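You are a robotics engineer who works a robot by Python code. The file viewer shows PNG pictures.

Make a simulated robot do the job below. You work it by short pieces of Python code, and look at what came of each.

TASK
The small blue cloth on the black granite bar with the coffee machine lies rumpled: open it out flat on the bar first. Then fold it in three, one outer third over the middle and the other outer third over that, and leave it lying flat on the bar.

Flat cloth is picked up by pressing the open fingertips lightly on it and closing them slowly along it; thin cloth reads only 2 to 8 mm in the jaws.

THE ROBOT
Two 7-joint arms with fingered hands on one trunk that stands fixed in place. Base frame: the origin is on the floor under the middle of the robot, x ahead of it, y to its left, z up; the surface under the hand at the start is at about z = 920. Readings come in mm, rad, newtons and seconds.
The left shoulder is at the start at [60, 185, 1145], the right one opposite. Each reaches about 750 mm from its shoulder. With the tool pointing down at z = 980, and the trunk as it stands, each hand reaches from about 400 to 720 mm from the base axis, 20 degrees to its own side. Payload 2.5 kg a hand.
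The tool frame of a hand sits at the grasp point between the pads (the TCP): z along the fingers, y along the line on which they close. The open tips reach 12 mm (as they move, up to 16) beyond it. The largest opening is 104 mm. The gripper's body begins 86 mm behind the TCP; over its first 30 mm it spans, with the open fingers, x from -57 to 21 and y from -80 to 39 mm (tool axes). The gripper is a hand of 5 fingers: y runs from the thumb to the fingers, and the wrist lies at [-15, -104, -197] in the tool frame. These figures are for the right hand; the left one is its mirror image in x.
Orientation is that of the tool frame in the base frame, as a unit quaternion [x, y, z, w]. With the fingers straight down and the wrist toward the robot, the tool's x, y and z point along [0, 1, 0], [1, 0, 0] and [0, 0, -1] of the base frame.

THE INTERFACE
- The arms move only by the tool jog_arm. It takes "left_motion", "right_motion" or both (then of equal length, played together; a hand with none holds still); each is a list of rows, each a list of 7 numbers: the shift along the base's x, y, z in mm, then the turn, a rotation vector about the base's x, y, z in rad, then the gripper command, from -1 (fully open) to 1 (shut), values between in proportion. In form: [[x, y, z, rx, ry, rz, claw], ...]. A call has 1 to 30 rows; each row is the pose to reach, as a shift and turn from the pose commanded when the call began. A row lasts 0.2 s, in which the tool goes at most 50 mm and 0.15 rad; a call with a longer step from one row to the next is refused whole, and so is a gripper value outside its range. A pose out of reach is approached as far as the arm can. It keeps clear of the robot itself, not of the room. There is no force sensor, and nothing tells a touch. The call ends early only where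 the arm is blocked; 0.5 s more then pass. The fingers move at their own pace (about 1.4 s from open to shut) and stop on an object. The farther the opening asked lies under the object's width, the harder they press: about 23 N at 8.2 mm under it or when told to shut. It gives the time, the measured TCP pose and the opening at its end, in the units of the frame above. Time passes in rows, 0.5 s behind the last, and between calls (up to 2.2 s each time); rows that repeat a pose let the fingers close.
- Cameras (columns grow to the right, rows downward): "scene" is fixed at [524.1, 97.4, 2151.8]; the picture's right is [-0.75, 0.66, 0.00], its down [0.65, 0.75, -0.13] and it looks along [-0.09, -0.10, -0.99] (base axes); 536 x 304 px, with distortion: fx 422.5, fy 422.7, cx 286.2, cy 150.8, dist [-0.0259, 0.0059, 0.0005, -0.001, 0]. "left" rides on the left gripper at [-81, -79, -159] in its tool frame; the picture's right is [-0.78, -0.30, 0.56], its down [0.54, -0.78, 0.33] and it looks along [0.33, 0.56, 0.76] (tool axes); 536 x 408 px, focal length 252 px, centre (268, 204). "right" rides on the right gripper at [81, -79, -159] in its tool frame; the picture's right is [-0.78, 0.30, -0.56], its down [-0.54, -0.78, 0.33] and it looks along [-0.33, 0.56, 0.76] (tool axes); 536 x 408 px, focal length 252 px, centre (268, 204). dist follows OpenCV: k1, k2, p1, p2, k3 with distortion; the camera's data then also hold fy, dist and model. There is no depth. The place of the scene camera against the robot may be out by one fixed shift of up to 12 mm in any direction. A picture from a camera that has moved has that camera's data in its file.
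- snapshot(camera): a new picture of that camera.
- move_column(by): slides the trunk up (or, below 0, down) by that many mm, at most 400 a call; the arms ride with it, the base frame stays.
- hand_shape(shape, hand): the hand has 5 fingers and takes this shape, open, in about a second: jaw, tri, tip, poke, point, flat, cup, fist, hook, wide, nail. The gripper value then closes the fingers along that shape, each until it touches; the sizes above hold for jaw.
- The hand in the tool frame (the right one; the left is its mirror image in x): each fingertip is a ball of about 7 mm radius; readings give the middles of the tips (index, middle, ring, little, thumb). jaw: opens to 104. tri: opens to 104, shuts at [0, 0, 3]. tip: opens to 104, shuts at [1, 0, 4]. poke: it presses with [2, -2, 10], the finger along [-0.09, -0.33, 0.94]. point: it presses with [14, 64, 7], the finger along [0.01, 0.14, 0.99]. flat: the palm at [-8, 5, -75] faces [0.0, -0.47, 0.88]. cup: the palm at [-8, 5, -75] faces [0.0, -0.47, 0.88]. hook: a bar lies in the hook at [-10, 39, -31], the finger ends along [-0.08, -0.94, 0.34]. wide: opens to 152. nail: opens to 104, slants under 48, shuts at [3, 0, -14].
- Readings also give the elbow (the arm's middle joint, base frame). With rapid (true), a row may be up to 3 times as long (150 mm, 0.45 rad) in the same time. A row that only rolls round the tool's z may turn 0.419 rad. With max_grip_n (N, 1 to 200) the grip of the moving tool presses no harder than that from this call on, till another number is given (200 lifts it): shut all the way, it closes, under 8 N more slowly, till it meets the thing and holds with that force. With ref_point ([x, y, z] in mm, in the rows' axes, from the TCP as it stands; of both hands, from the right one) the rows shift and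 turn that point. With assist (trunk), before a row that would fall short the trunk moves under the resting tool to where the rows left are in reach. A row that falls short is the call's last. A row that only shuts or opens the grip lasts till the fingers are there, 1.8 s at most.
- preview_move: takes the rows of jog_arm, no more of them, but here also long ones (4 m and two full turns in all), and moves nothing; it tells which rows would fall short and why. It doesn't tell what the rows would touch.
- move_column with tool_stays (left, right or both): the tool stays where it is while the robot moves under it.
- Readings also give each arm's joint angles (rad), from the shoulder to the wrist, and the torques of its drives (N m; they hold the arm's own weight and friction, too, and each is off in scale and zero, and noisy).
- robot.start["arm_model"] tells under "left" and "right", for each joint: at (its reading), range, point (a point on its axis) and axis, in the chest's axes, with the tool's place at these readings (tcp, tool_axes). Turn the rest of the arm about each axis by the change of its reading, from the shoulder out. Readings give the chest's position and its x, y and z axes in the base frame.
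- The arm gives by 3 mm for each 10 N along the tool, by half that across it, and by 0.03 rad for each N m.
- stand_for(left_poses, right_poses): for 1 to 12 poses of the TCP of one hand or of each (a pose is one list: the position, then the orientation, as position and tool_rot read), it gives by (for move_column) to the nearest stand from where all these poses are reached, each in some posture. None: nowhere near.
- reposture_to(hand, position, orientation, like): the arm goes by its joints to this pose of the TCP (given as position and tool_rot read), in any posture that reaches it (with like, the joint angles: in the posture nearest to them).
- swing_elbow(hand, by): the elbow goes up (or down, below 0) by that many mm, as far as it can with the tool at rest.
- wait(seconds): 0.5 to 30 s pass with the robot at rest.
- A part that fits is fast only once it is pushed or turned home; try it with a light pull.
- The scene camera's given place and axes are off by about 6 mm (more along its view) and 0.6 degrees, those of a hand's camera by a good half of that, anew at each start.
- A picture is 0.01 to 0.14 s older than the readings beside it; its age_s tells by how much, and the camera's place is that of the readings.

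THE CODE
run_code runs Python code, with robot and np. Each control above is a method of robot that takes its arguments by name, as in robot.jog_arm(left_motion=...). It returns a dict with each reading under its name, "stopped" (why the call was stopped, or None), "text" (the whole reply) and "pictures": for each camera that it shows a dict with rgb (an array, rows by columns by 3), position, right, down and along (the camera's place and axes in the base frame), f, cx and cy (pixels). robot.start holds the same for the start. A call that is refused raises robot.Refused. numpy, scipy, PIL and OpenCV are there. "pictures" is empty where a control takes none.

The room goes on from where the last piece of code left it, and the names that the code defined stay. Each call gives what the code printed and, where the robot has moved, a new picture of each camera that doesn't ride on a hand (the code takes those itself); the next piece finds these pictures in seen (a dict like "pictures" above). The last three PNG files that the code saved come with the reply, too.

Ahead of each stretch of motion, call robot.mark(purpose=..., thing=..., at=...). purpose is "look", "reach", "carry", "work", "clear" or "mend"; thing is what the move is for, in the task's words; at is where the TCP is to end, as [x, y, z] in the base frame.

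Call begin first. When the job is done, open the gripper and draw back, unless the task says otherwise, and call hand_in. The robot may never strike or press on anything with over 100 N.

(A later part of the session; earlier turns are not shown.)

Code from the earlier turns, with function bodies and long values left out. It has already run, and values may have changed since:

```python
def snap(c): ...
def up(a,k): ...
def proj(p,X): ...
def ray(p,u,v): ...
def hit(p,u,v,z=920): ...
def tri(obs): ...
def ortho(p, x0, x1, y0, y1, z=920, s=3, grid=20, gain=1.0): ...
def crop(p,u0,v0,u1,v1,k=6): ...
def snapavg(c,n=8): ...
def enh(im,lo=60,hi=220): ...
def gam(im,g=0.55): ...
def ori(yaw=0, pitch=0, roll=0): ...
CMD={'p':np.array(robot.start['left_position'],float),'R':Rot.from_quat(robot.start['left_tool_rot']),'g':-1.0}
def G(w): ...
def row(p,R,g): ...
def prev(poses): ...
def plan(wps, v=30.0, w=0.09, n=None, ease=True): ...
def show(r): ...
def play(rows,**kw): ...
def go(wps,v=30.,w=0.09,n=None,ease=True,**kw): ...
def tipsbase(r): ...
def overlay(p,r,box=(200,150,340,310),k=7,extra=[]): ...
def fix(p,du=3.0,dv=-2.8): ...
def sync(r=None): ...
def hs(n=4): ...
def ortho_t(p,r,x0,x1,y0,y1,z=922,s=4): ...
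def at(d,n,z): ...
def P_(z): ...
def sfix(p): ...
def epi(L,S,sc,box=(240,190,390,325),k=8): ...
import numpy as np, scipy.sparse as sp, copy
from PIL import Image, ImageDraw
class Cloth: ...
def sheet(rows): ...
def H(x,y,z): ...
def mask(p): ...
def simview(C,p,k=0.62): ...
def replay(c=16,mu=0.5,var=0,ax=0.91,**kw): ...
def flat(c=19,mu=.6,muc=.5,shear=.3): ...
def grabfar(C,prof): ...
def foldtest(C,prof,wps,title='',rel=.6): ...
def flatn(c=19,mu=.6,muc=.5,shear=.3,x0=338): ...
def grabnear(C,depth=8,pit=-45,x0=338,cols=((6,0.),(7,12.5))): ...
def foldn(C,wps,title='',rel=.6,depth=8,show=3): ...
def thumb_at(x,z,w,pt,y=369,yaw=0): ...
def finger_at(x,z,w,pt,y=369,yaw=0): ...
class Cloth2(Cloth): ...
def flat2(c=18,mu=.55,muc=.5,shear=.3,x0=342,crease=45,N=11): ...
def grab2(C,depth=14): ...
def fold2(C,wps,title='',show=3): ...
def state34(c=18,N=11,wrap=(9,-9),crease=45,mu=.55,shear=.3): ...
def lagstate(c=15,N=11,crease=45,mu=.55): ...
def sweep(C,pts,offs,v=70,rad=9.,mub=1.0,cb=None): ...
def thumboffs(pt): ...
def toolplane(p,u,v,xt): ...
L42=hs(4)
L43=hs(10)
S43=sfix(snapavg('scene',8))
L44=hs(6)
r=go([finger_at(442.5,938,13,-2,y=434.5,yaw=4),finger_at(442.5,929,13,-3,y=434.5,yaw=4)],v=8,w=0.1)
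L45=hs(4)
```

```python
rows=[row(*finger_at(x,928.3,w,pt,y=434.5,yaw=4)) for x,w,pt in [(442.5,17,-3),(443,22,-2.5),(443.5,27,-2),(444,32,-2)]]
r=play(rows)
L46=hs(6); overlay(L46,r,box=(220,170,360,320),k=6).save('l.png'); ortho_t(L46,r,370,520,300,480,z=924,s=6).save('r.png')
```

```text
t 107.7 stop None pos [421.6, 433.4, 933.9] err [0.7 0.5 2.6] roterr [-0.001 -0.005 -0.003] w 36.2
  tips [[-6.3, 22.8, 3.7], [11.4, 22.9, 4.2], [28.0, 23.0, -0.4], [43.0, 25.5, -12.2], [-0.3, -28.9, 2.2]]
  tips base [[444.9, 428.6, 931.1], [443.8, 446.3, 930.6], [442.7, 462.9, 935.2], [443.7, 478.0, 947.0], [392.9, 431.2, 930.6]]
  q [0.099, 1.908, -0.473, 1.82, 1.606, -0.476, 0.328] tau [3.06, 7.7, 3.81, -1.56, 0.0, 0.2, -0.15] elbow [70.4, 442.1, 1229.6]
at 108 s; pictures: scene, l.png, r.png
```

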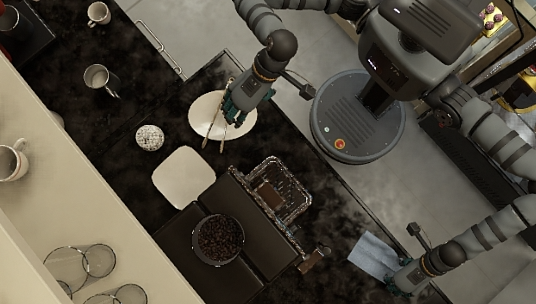

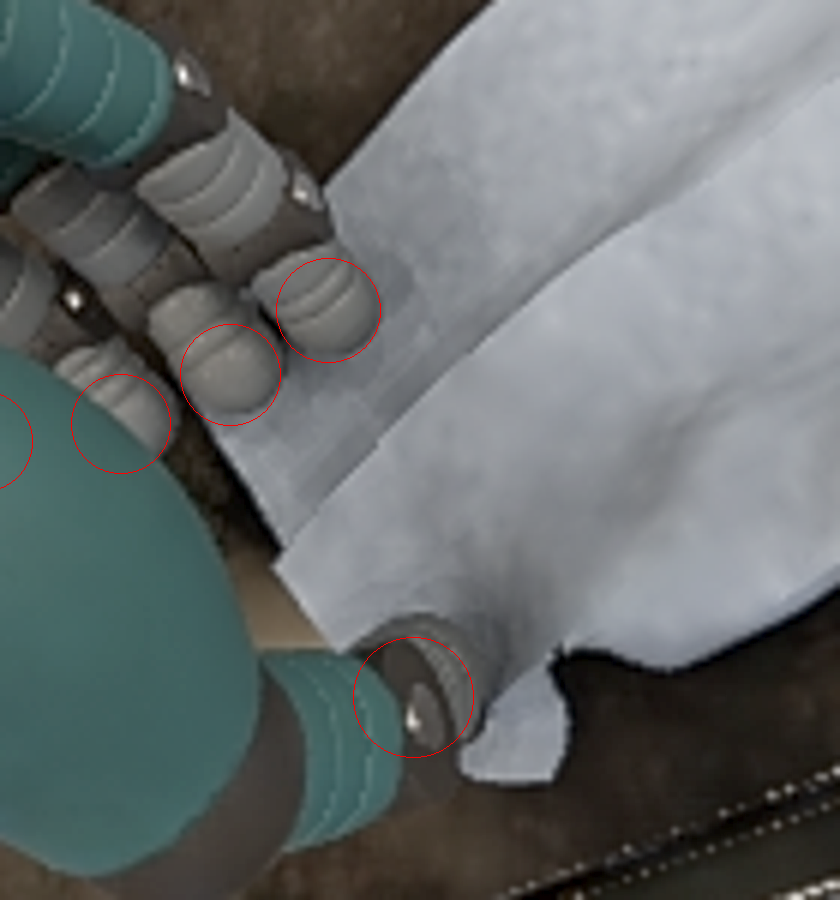

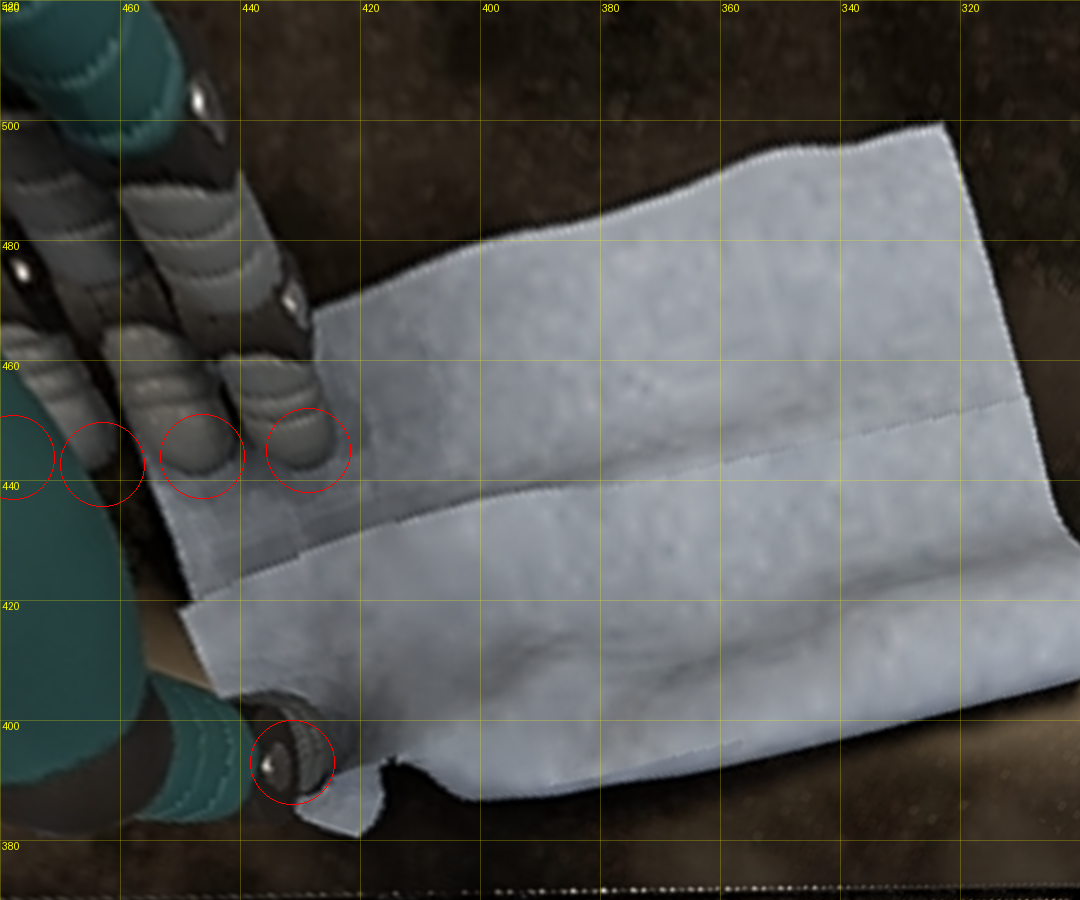

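```python
L46=hs(10); S46=sfix(snapavg('scene',10))
print(L46['position'])
a=enh(ortho(L46,370,510,360,470,z=922,s=5,grid=10),60,220); b=enh(ortho(S46,370,510,360,470,z=922,s=5,grid=10),30,160)
W=Image.new('RGB',(a.width*2,a.height)); W.paste(a,(0,0)); W.paste(b,(a.width,0)); W.save('l.png')
enh(crop(L46,245,215,345,315,10),50,200).save('r.png')
```

```text
[ 344.1  347.3 1088.8]
at 108 s; pictures: l.png, r.png
```

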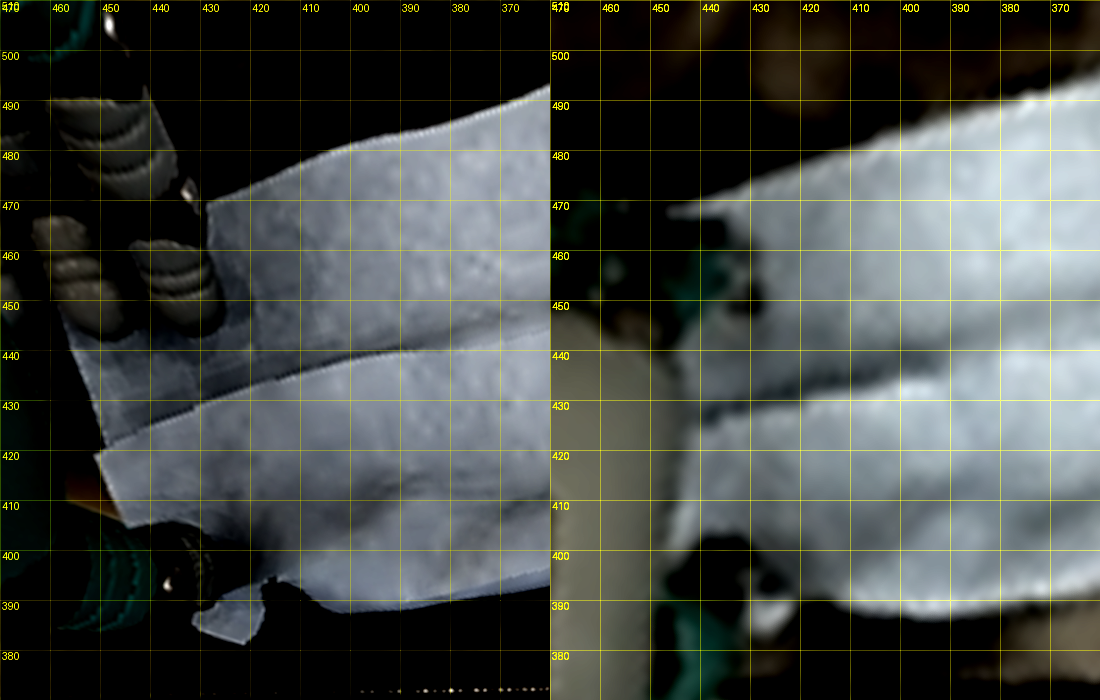

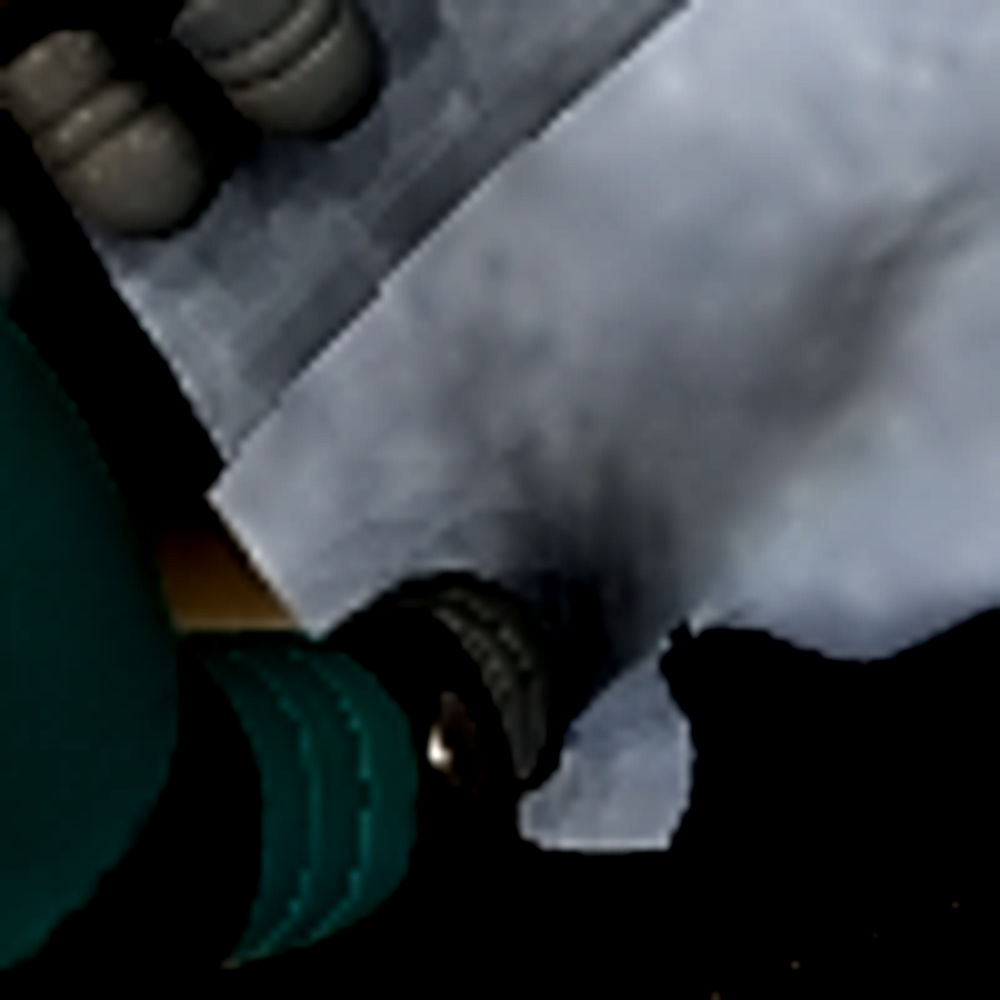

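```python
r=go([thumb_at(394,941,36,-1,y=431,yaw=5),thumb_at(387,950,44,0.8,y=428,yaw=13)],v=10,w=0.1)
L47=hs(10); S47=sfix(snapavg('scene',8))
enh(crop(L47,235,185,355,305,8),60,220).save('l.png'); ortho_t(L47,r,360,490,360,480,z=924,s=7).save('r.png'); enh(ortho(S47,360,490,360,480,z=924,s=7,grid=20),30,160).save('s.png')
```

```text
t 109.0 stop None pos [415.2, 434.3, 953.5] err [-1.1 -0.5  1. ] roterr [ 0.002 -0.002  0.004] w 42.4
  tips [[-5.9, 29.7, 3.0], [10.7, 29.2, 3.7], [28.3, 30.6, -0.4], [43.1, 31.2, -12.2], [0.1, -28.8, 3.1]]
  tips base [[445.4, 435.4, 950.2], [441.1, 451.4, 949.5], [438.5, 468.9, 953.6], [435.8, 483.4, 965.4], [387.1, 427.8, 950.7]]
  q [0.038, 2.014, -0.394, 1.861, 1.548, -0.562, 0.607] tau [5.22, 8.98, 4.58, -2.0, -0.28, 0.75, 0.0] elbow [73.5, 433.8, 1252.6]
at 109 s; pictures: scene, l.png, r.png, s.png
```

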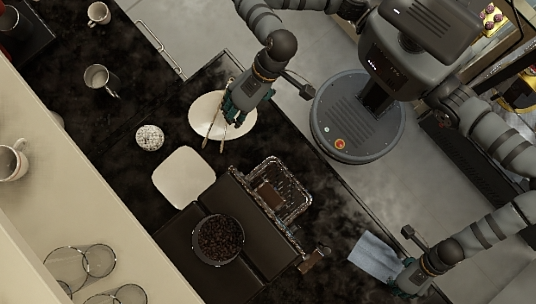

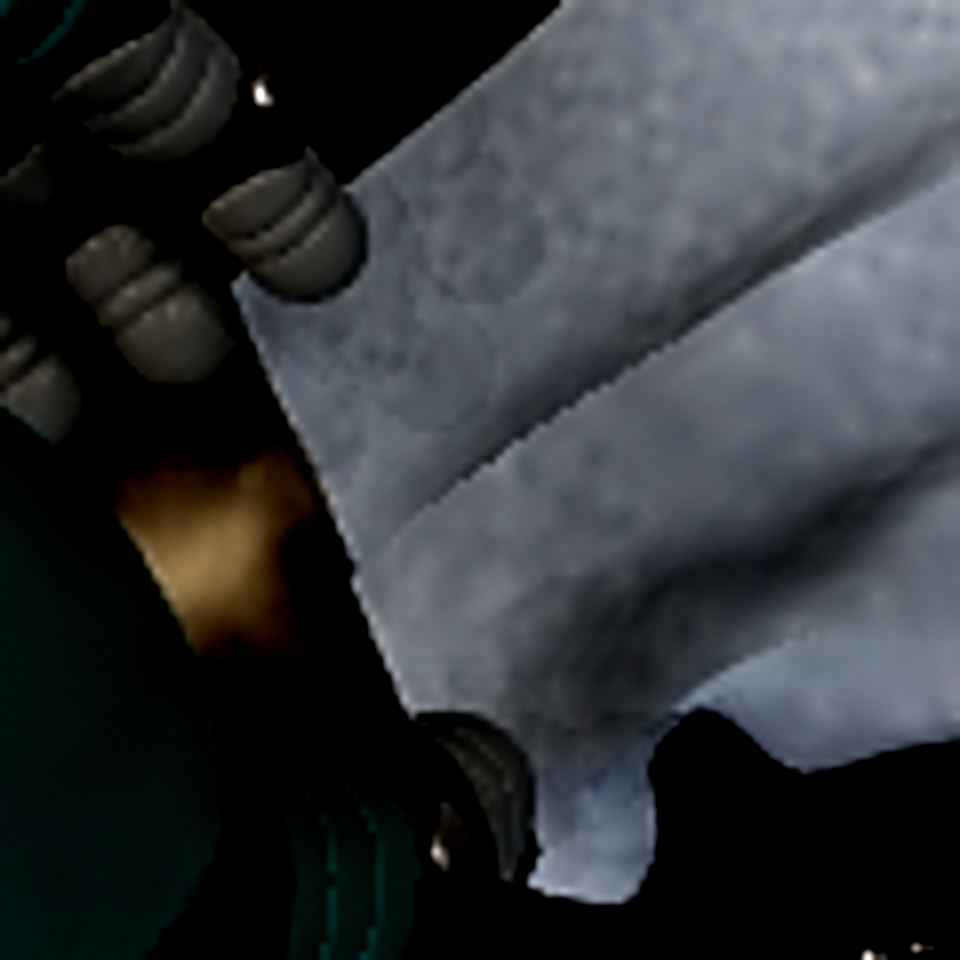

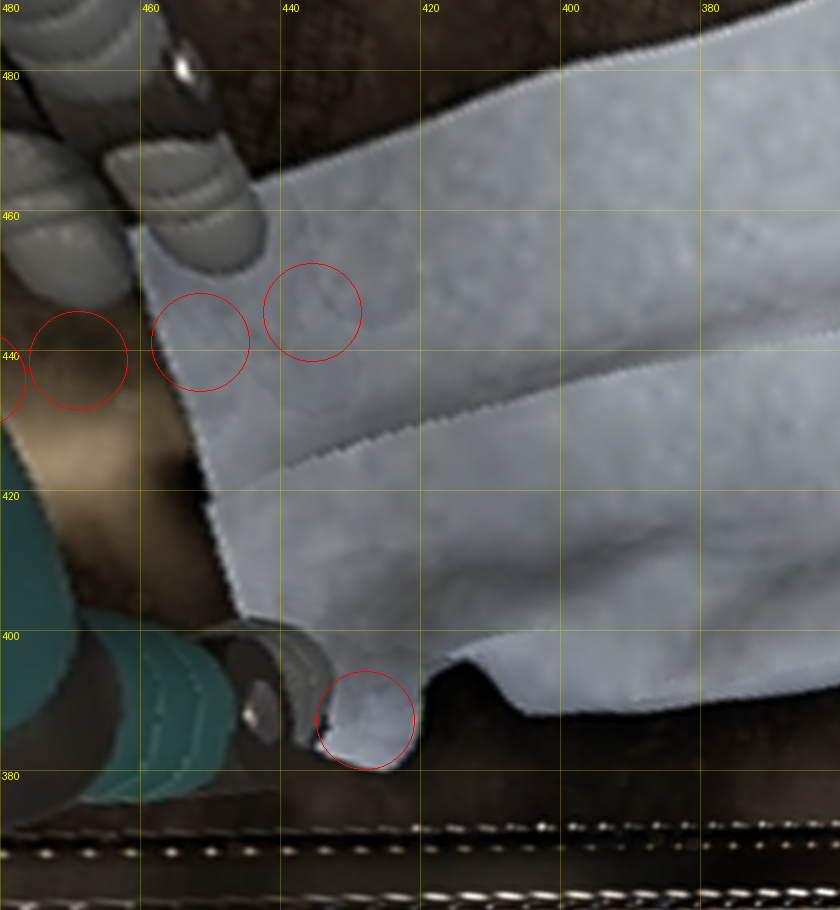

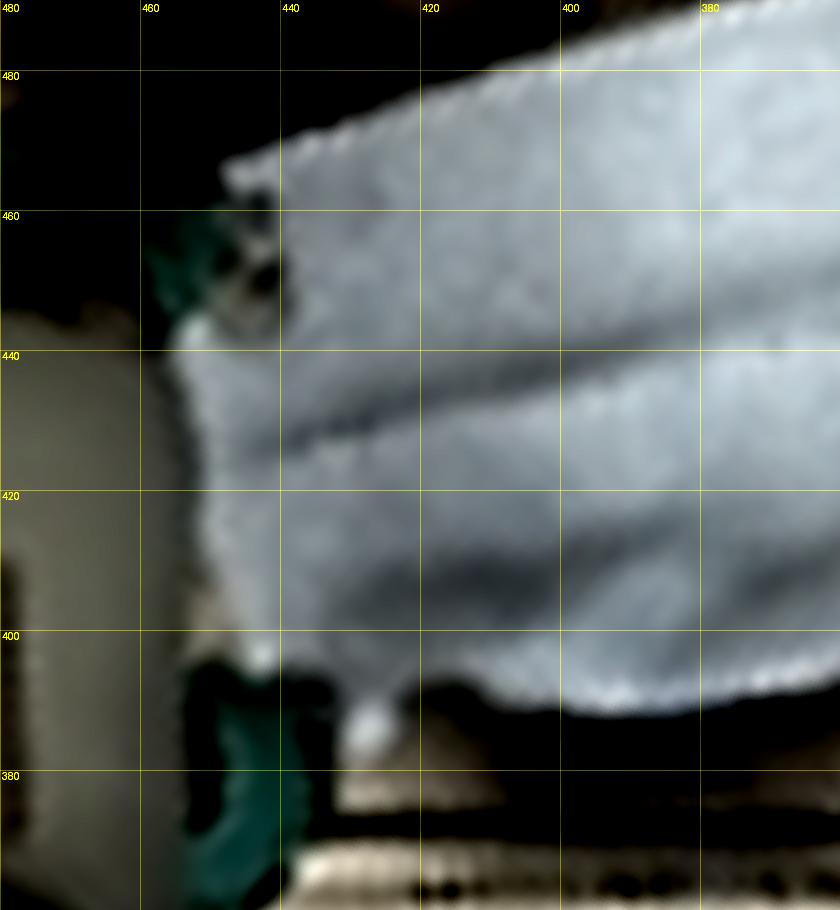

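```python
r=go([thumb_at(385.3,936,44,0.8,y=427.3,yaw=12),thumb_at(385,927,44,0.8,y=427.3,yaw=12)],v=8,w=0.1)
L48=hs(6); overlay(L48,r,box=(220,170,360,320),k=6).save('l.png'); ortho_t(L48,r,360,490,360,480,z=924,s=7).save('r.png')
```

```text
t 110.2 stop None pos [414.6, 433.6, 933.3] err [0.2 0.1 3.8] roterr [ 0.002 -0.005  0.003] w 42.9
  tips [[-5.9, 29.7, 3.0], [10.7, 29.2, 3.7], [28.3, 30.6, -0.4], [43.1, 31.2, -12.2], [0.1, -28.8, 3.1]]
  tips base [[444.8, 434.1, 930.0], [440.9, 450.2, 929.4], [438.5, 467.7, 933.5], [436.1, 482.3, 945.3], [386.4, 427.6, 930.4]]
  q [0.002, 1.972, -0.407, 1.861, 1.466, -0.52, 0.642] tau [2.41, 6.82, 3.63, -1.64, -0.17, 0.25, -0.03] elbow [77.4, 436.7, 1245.5]
at 110 s; pictures: scene, l.png, r.png
```

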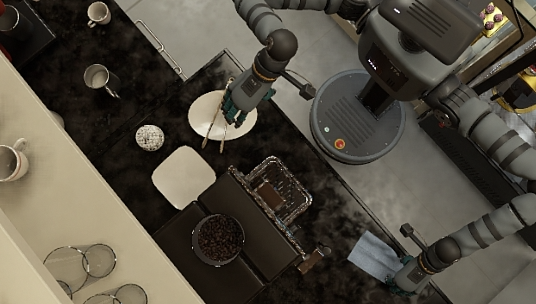

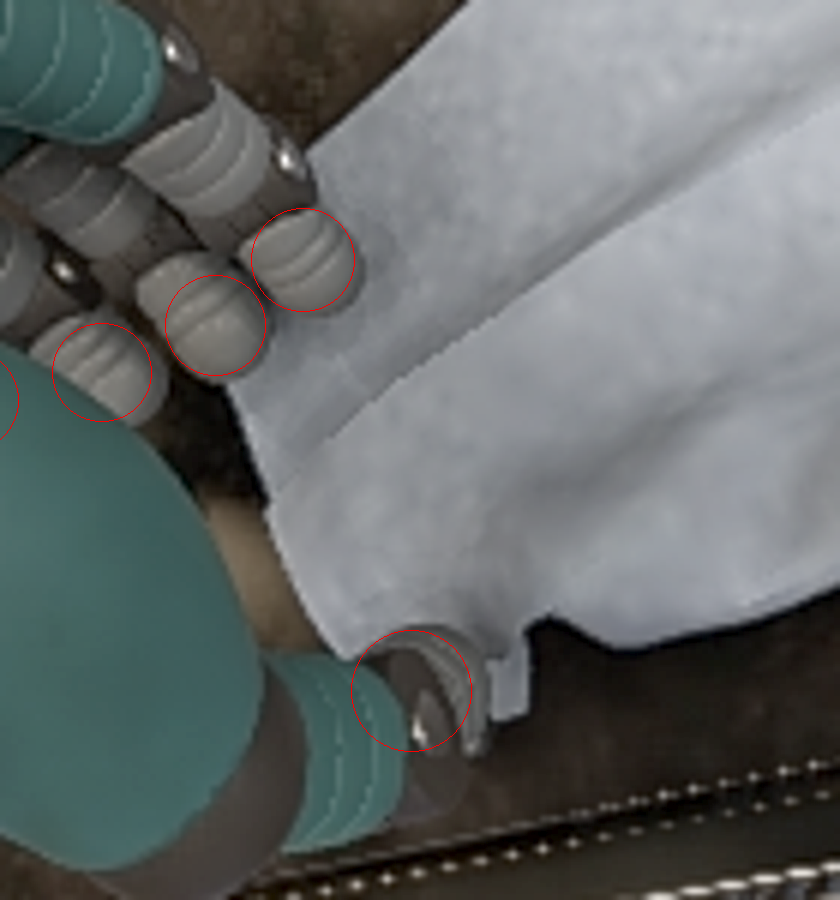

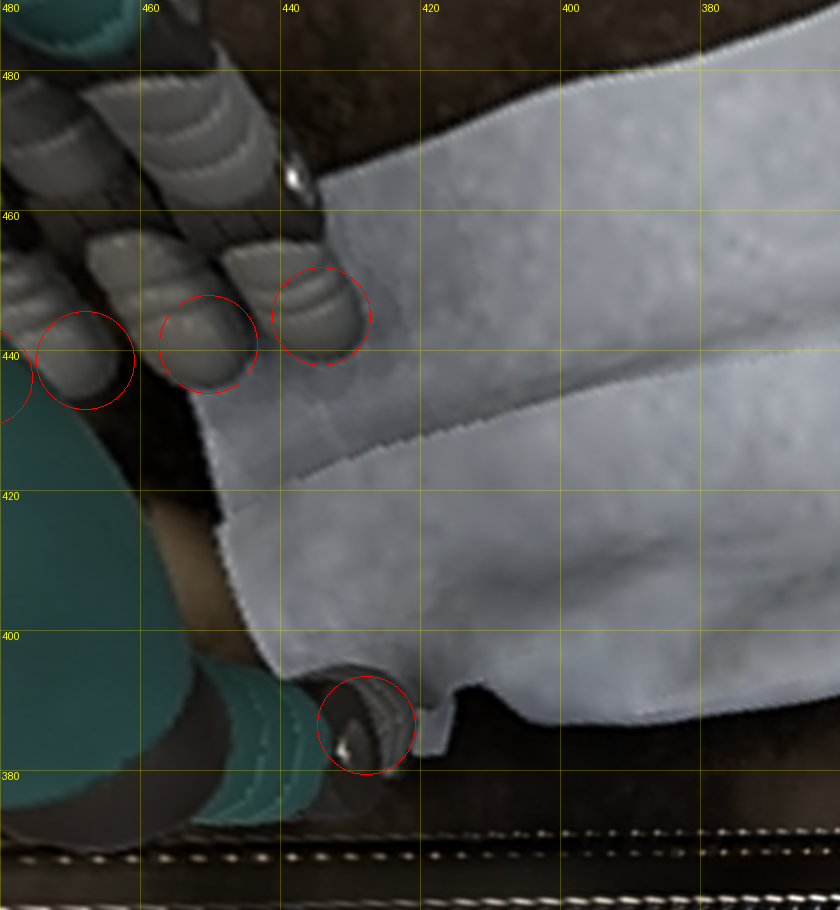

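```python
rows=[row(*thumb_at(385,927,w,pt,y=427.3,yaw=12)) for w,pt in [(44,2.2),(48,2.1),(52,2.0),(56,1.9),(60,1.8)]]
r=play(rows)
L49=hs(6); overlay(L49,r,box=(220,170,360,320),k=6).save('l.png'); ortho_t(L49,r,360,520,300,480,z=924,s=6).save('r.png')
```

```text
t 111.7 stop None pos [423.4, 434.3, 932.9] err [ 1.2 -0.9  3.9] roterr [ 0.006 -0.012  0.003] w 62.3
  tips [[-7.0, 41.7, 4.7], [10.8, 41.6, 3.3], [27.9, 38.1, 0.5], [42.2, 39.8, -12.7], [-0.1, -37.0, 3.3]]
  tips base [[465.5, 436.3, 927.4], [461.7, 453.6, 928.9], [454.7, 469.6, 931.8], [453.6, 484.0, 945.0], [387.2, 426.4, 930.3]]
  q [-0.07, 1.937, -0.302, 1.812, 1.489, -0.572, 0.602] tau [3.01, 6.77, 2.84, -1.26, -0.19, 0.11, 0.01] elbow [80.0, 437.7, 1234.3]
at 112 s; pictures: scene, l.png, r.png
```

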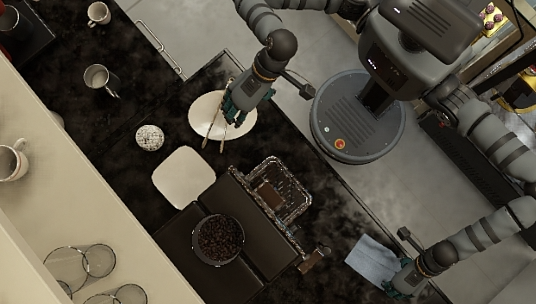

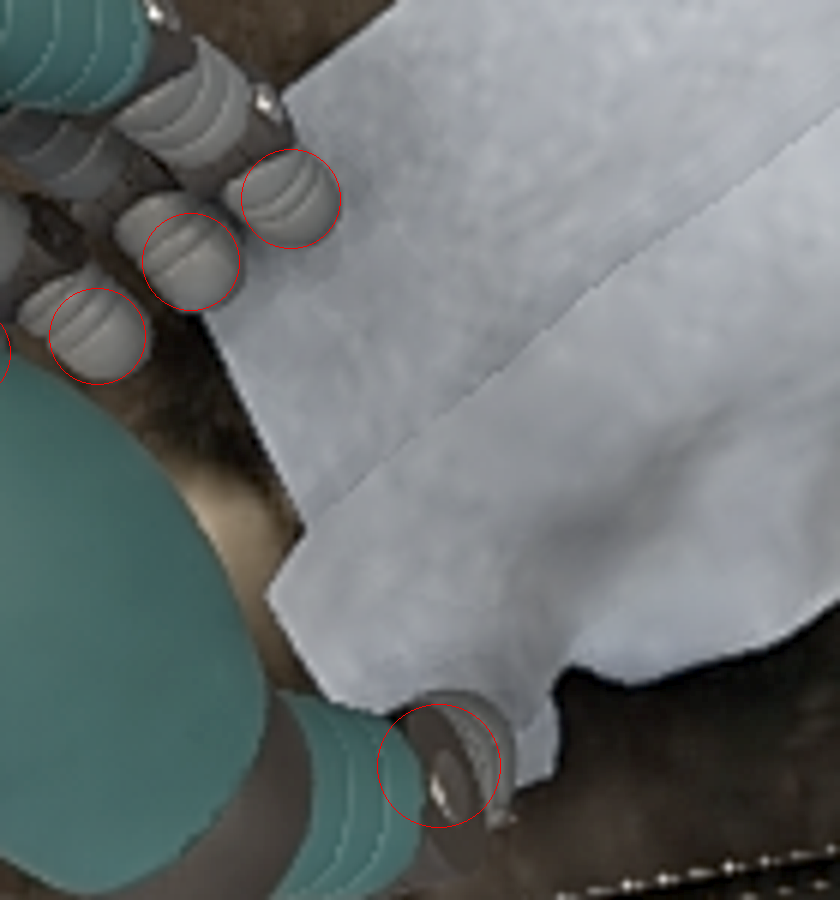

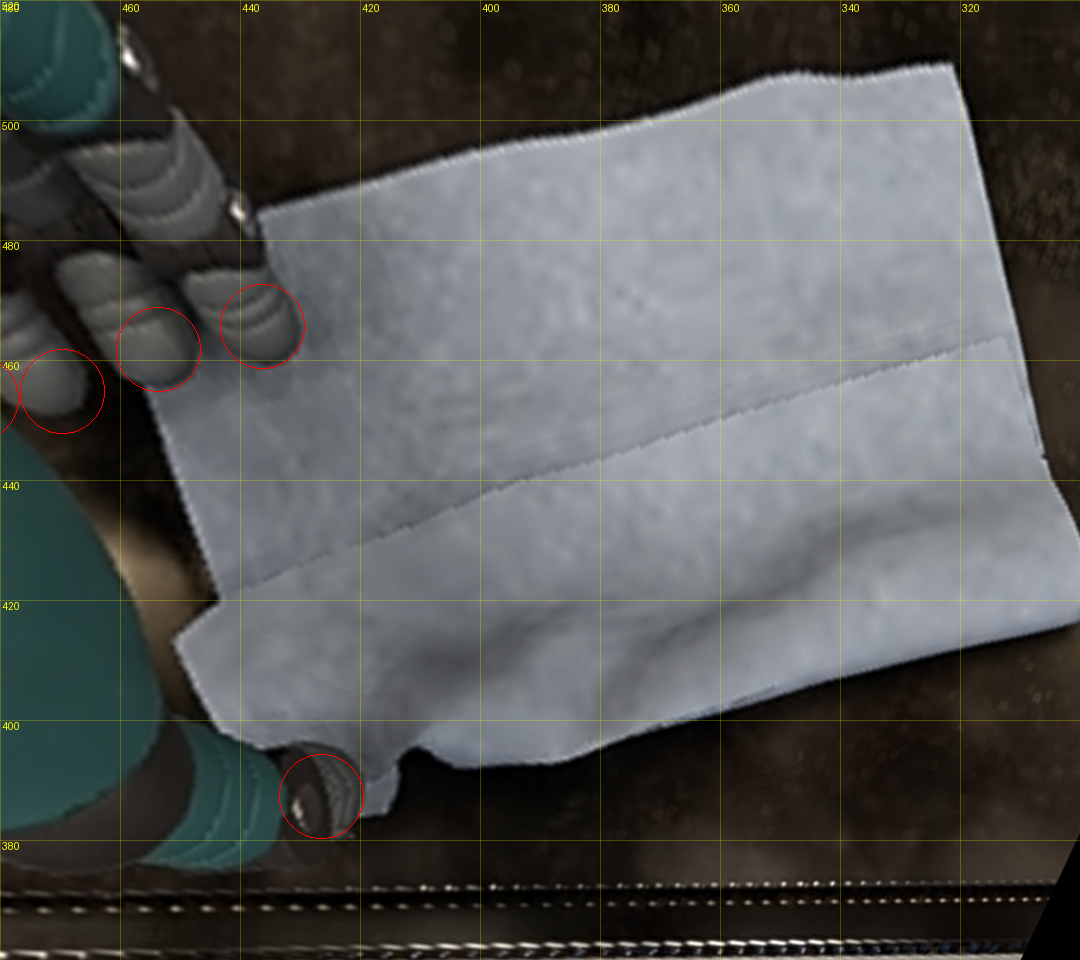

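```python
rows=[row(*thumb_at(385,927.3,w,pt,y=427.3,yaw=12)) for w,pt in [(65,1.7),(70,1.6)]]
r=play(rows)
L50=hs(6); overlay(L50,r,box=(220,170,360,320),k=6).save('l.png'); ortho_t(L50,r,360,530,300,480,z=924,s=6).save('r.png')
```

```text
t 112.6 stop None pos [423.3, 434.6, 933.1] err [ 1.1 -0.6  3.7] roterr [ 0.002 -0.009  0.   ] w 67.2
  tips [[-6.3, 41.6, 4.0], [10.5, 40.9, 3.8], [27.7, 41.6, -0.6], [42.9, 43.0, -12.8], [0.3, -42.0, 3.4]]
  tips base [[465.2, 437.1, 928.3], [461.0, 453.4, 928.6], [458.2, 470.4, 932.9], [456.7, 485.6, 945.1], [382.1, 426.1, 930.5]]
  q [-0.058, 1.937, -0.314, 1.812, 1.499, -0.569, 0.592] tau [3.41, 6.97, 3.35, -1.62, 0.0, 0.19, -0.1] elbow [86.3, 438.9, 1230.6]
at 113 s; pictures: scene, l.png, r.png
```

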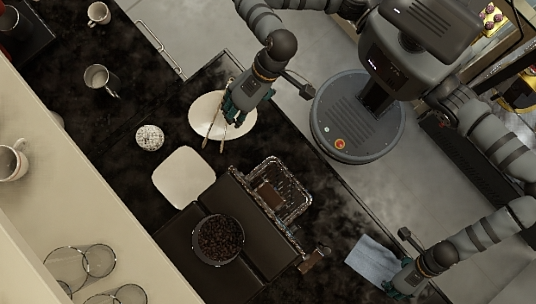

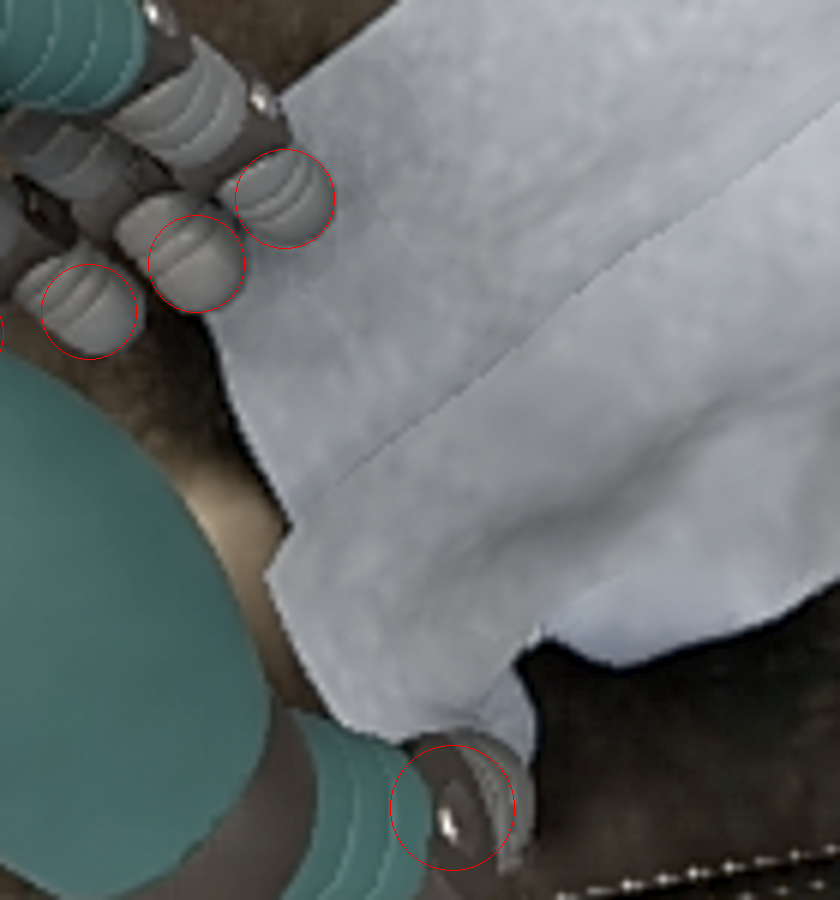

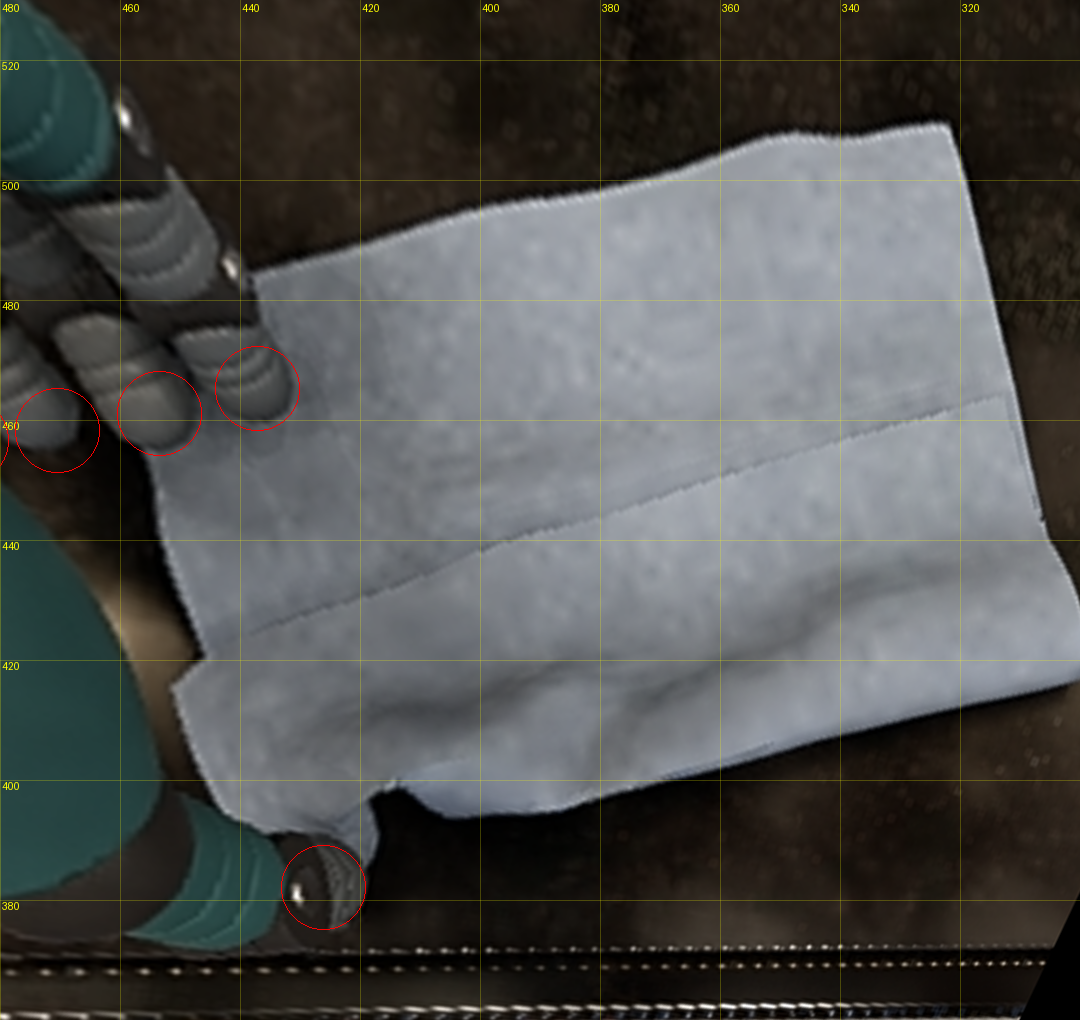

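```python
def rotpath(psi0,al0=14.,c0=np.array([432.5,375.5]),z=931.,n=14):
    # cloth corners in the cloth frame about the contact point (u along the far direction, v to the left)
    cor=np.array([[66,74],[66,-74],[-36,74],[-36,-74.]])
    out=[]
    for t in np.linspace(0,1,n+1):
        al=al0+(180-al0)*t
        xm=np.interp(al,[14,40,60,78,150,168,180],[379.5,360,352,348,348,341,345])
        a=np.radians(al); ex=(cor[:,0]*np.cos(a)-cor[:,1]*np.sin(a)).min()
        out.append((np.array([xm-ex,c0[1]+(372-c0[1])*t,z]),psi0+al-al0,al))
    return out
for p,ps,al in rotpath(-70): print(np.round(p,1),round(ps),round(al))
for psi0 in (-70,-55,-80):
    P=[((425,425,960),ori(0,0)),((432,380,955),ori(psi0,0))]+[(p,ori(ps,0)) for p,ps,al in rotpath(psi0)]
    # unwrap is not needed: all turns stay under 180 deg from now
    print(psi0); prev(P)
```

```text
[432.3 375.5 931. ] -70 14
[435.3 375.2 931. ] -58 26
[435.5 375.  931. ] -46 38
[435.8 374.8 931. ] -34 50
[433.9 374.5 931. ] -23 61
[430.3 374.2 931. ] -11 73
[424.8 374.  931. ] 1 85
[429.5 373.8 931. ] 13 97
[439.4 373.5 931. ] 25 109
[445.3 373.2 931. ] 37 121
[447.1 373.  931. ] 49 133
[444.7 372.8 931. ] 60 144
[435.7 372.5 931. ] 72 156
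[420.8 372.2 931. ] 84 168
[411. 372. 931.] 96 180
-70
every row is in reach
left fingertips at the last pose, as now bent (base frame): [[413.0, 414.0, 928.0], [396.0, 412.0, 928.0], [379.0, 411.0, 932.0], [364.0, 412.0, 945.0], [416.0, 331.0, 929.0]]
-55
every row is in reach
left fingertips at the last pose, as now bent (base frame): [[402.0, 413.0, 928.0], [386.0, 407.0, 928.0], [370.0, 402.0, 932.0], [355.0, 398.0, 945.0], [426.0, 333.0, 929.0]]
-80
every row is in reach
left fingertips at the last pose, as now bent (base frame): [[420.0, 413.0, 928.0], [403.0, 414.0, 928.0], [386.0, 416.0, 932.0], [371.0, 419.0, 945.0], [408.0, 331.0, 929.0]]
at 113 s; pictures: scene
```

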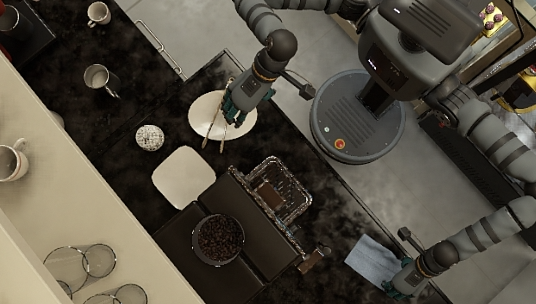

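```python
robot.mark(purpose='reach',thing='blue cloth: its middle, to slide it half round',at=[432.5,375.5,934])
r=go([(CMD['p']+[0,0,16],ori(11,1.5),G(67)),((430,408,962),ori(-25,0),G(42)),((432.5,375.5,952),ori(-70,0),G(25))],v=20,w=0.14)
L51=hs(8); S51=sfix(snapavg('scene',6))
up(L51['rgb'],2).save('l.png'); ortho_t(L51,r,360,530,280,480,z=924,s=5).save('r.png'); enh(ortho(S51,360,530,280,480,z=924,s=5,grid=20),30,160).save('s.png')
```

```text
Traceback (most recent call last):
  File "code94", line 2, in <module>
    r=go([(CMD['p']+[0,0,16],ori(11,1.5),G(67)),((430,408,962),ori(-25,0),G(42)),((432.5,375.5,952),ori(-70,0),G(25))],v=20,w=0.14)
  File "code6", line 29, in go
    rows,_=plan(wps,v,w,n,ease); return play(rows,**kw)
                                        ~~~~^^^^^^^^^^^
  File "code6", line 22, in play
    r=robot.jog_arm(left_motion=rows,**kw)
Refused: row 6 steps farther than a row can; nothing moved
at 113 s; pictures: scene
```

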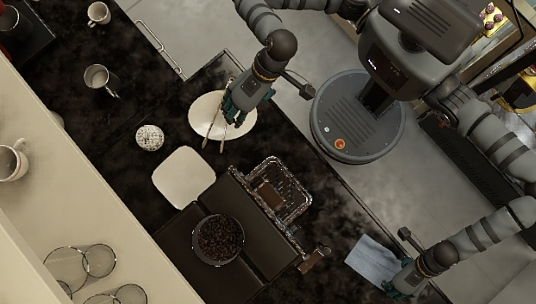

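```python
r=go([(CMD['p']+[0,0,16],ori(10,1.5),G(67)),((430,408,962),ori(-25,0),G(42)),((432.5,375.5,952),ori(-70,0),G(25))],v=16,w=0.125)
L51=hs(8); S51=sfix(snapavg('scene',6))
up(L51['rgb'],2).save('l.png'); ortho_t(L51,r,360,530,280,480,z=924,s=5).save('r.png'); enh(ortho(S51,360,530,280,480,z=924,s=5,grid=20),30,160).save('s.png')
```

```text
t 116.1 stop None pos [431.9, 376.6, 952.9] err [-0.6  1.1  0.9] roterr [-0.002 -0.     0.001] w 25.3
  tips [[-6.1, 19.2, 3.2], [10.8, 20.6, 3.2], [27.7, 19.4, -0.4], [43.5, 22.5, -12.2], [0.4, -18.4, 3.1]]
  tips base [[432.7, 356.5, 949.7], [449.1, 360.9, 949.7], [464.6, 367.9, 953.3], [480.5, 370.4, 965.1], [426.0, 394.0, 949.8]]
  q [-0.88, 1.984, 0.548, 1.213, 2.627, -1.239, -1.55] tau [7.83, 5.18, 4.67, -1.58, 0.71, 0.02, 0.01] elbow [163.1, 426.7, 1205.3]
at 116 s; pictures: scene, l.png, r.png, s.png
```

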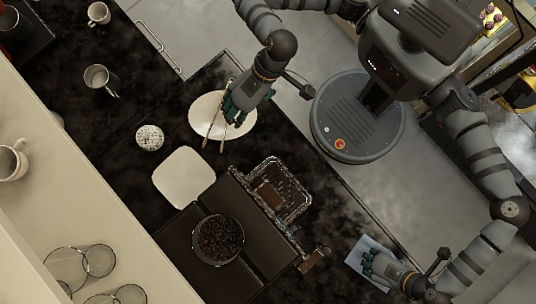

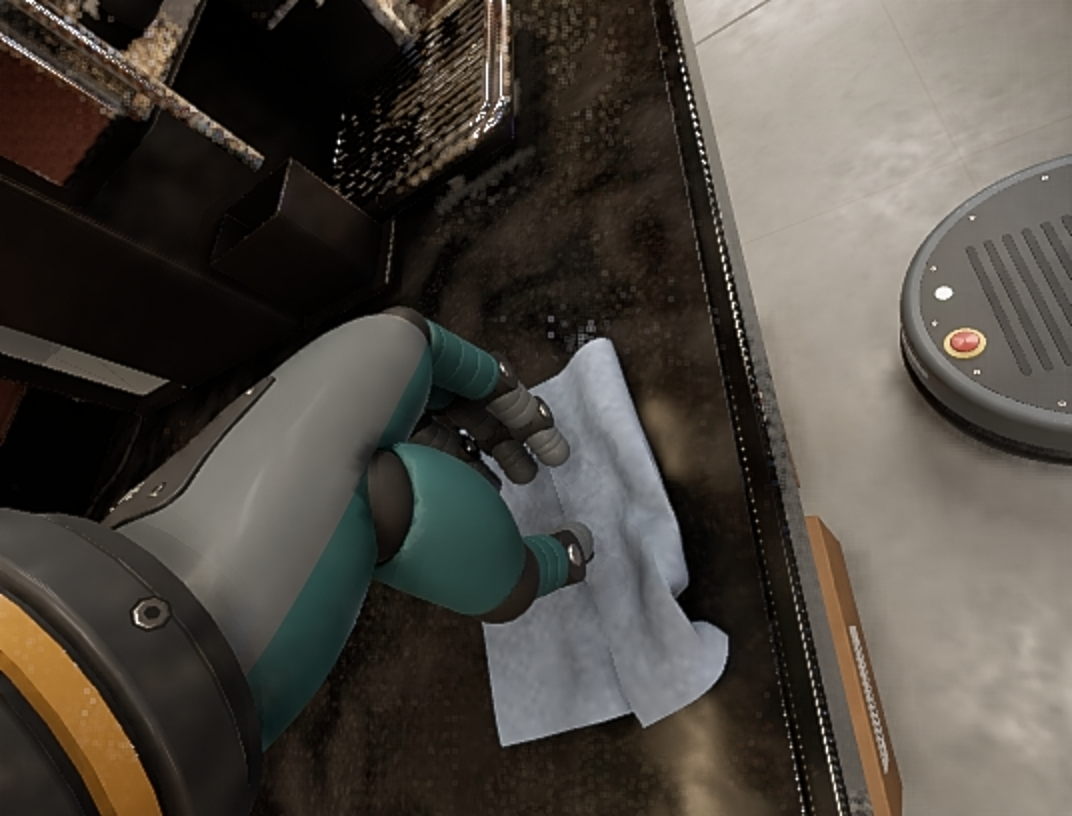

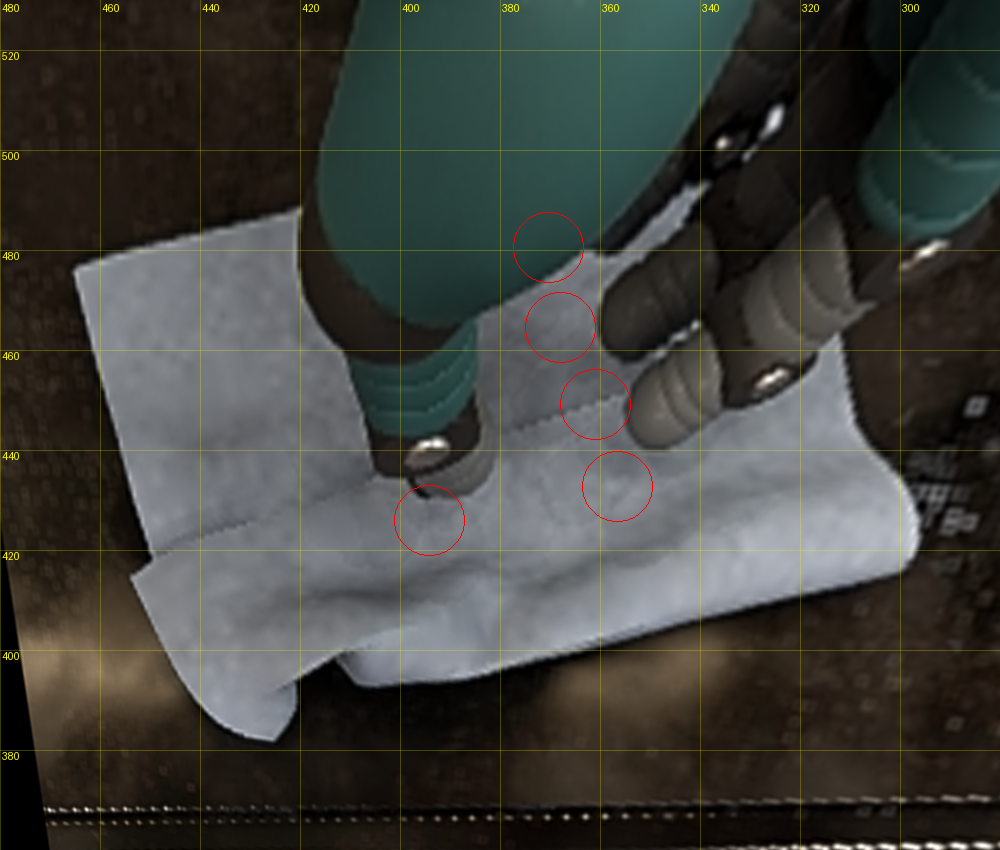

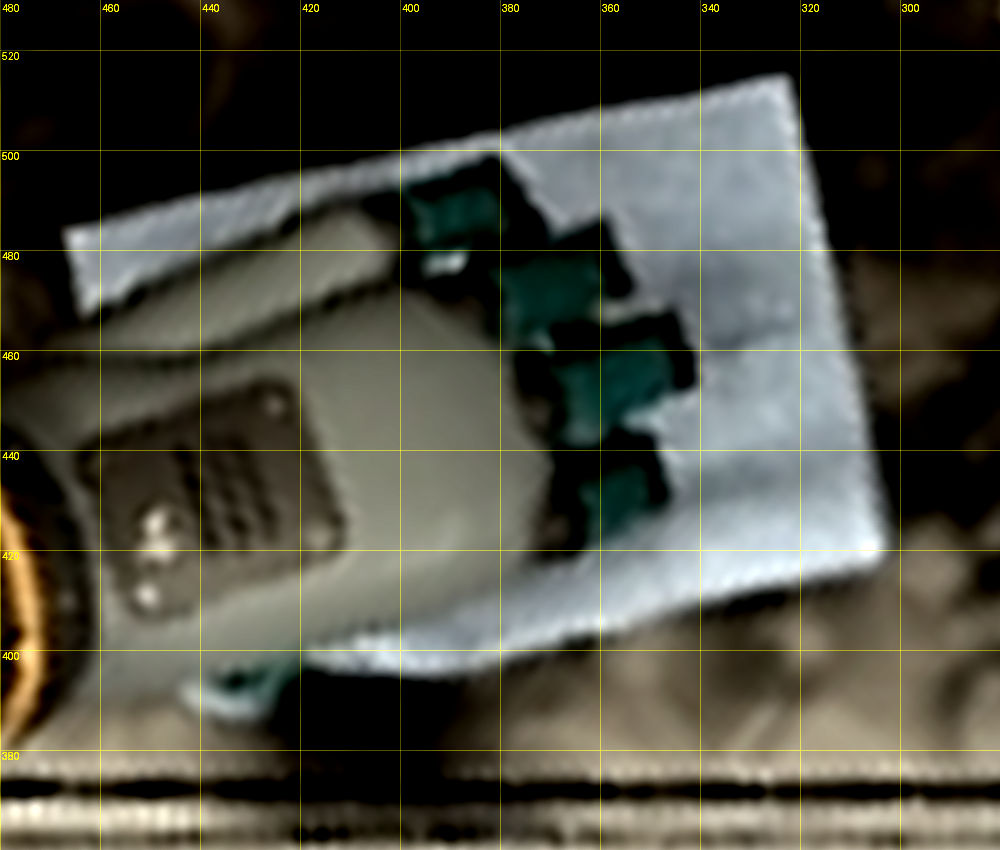

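```python
L51=hs(12)
print(L51['position'])
enh(crop(L51,280,255,380,375,9),60,210).save('l.png')
enh(crop(L51,230,160,380,380,5),60,210).save('r.png')
```

```text
[ 329.9  422.5 1110.7]
at 116 s; pictures: l.png, r.png
```

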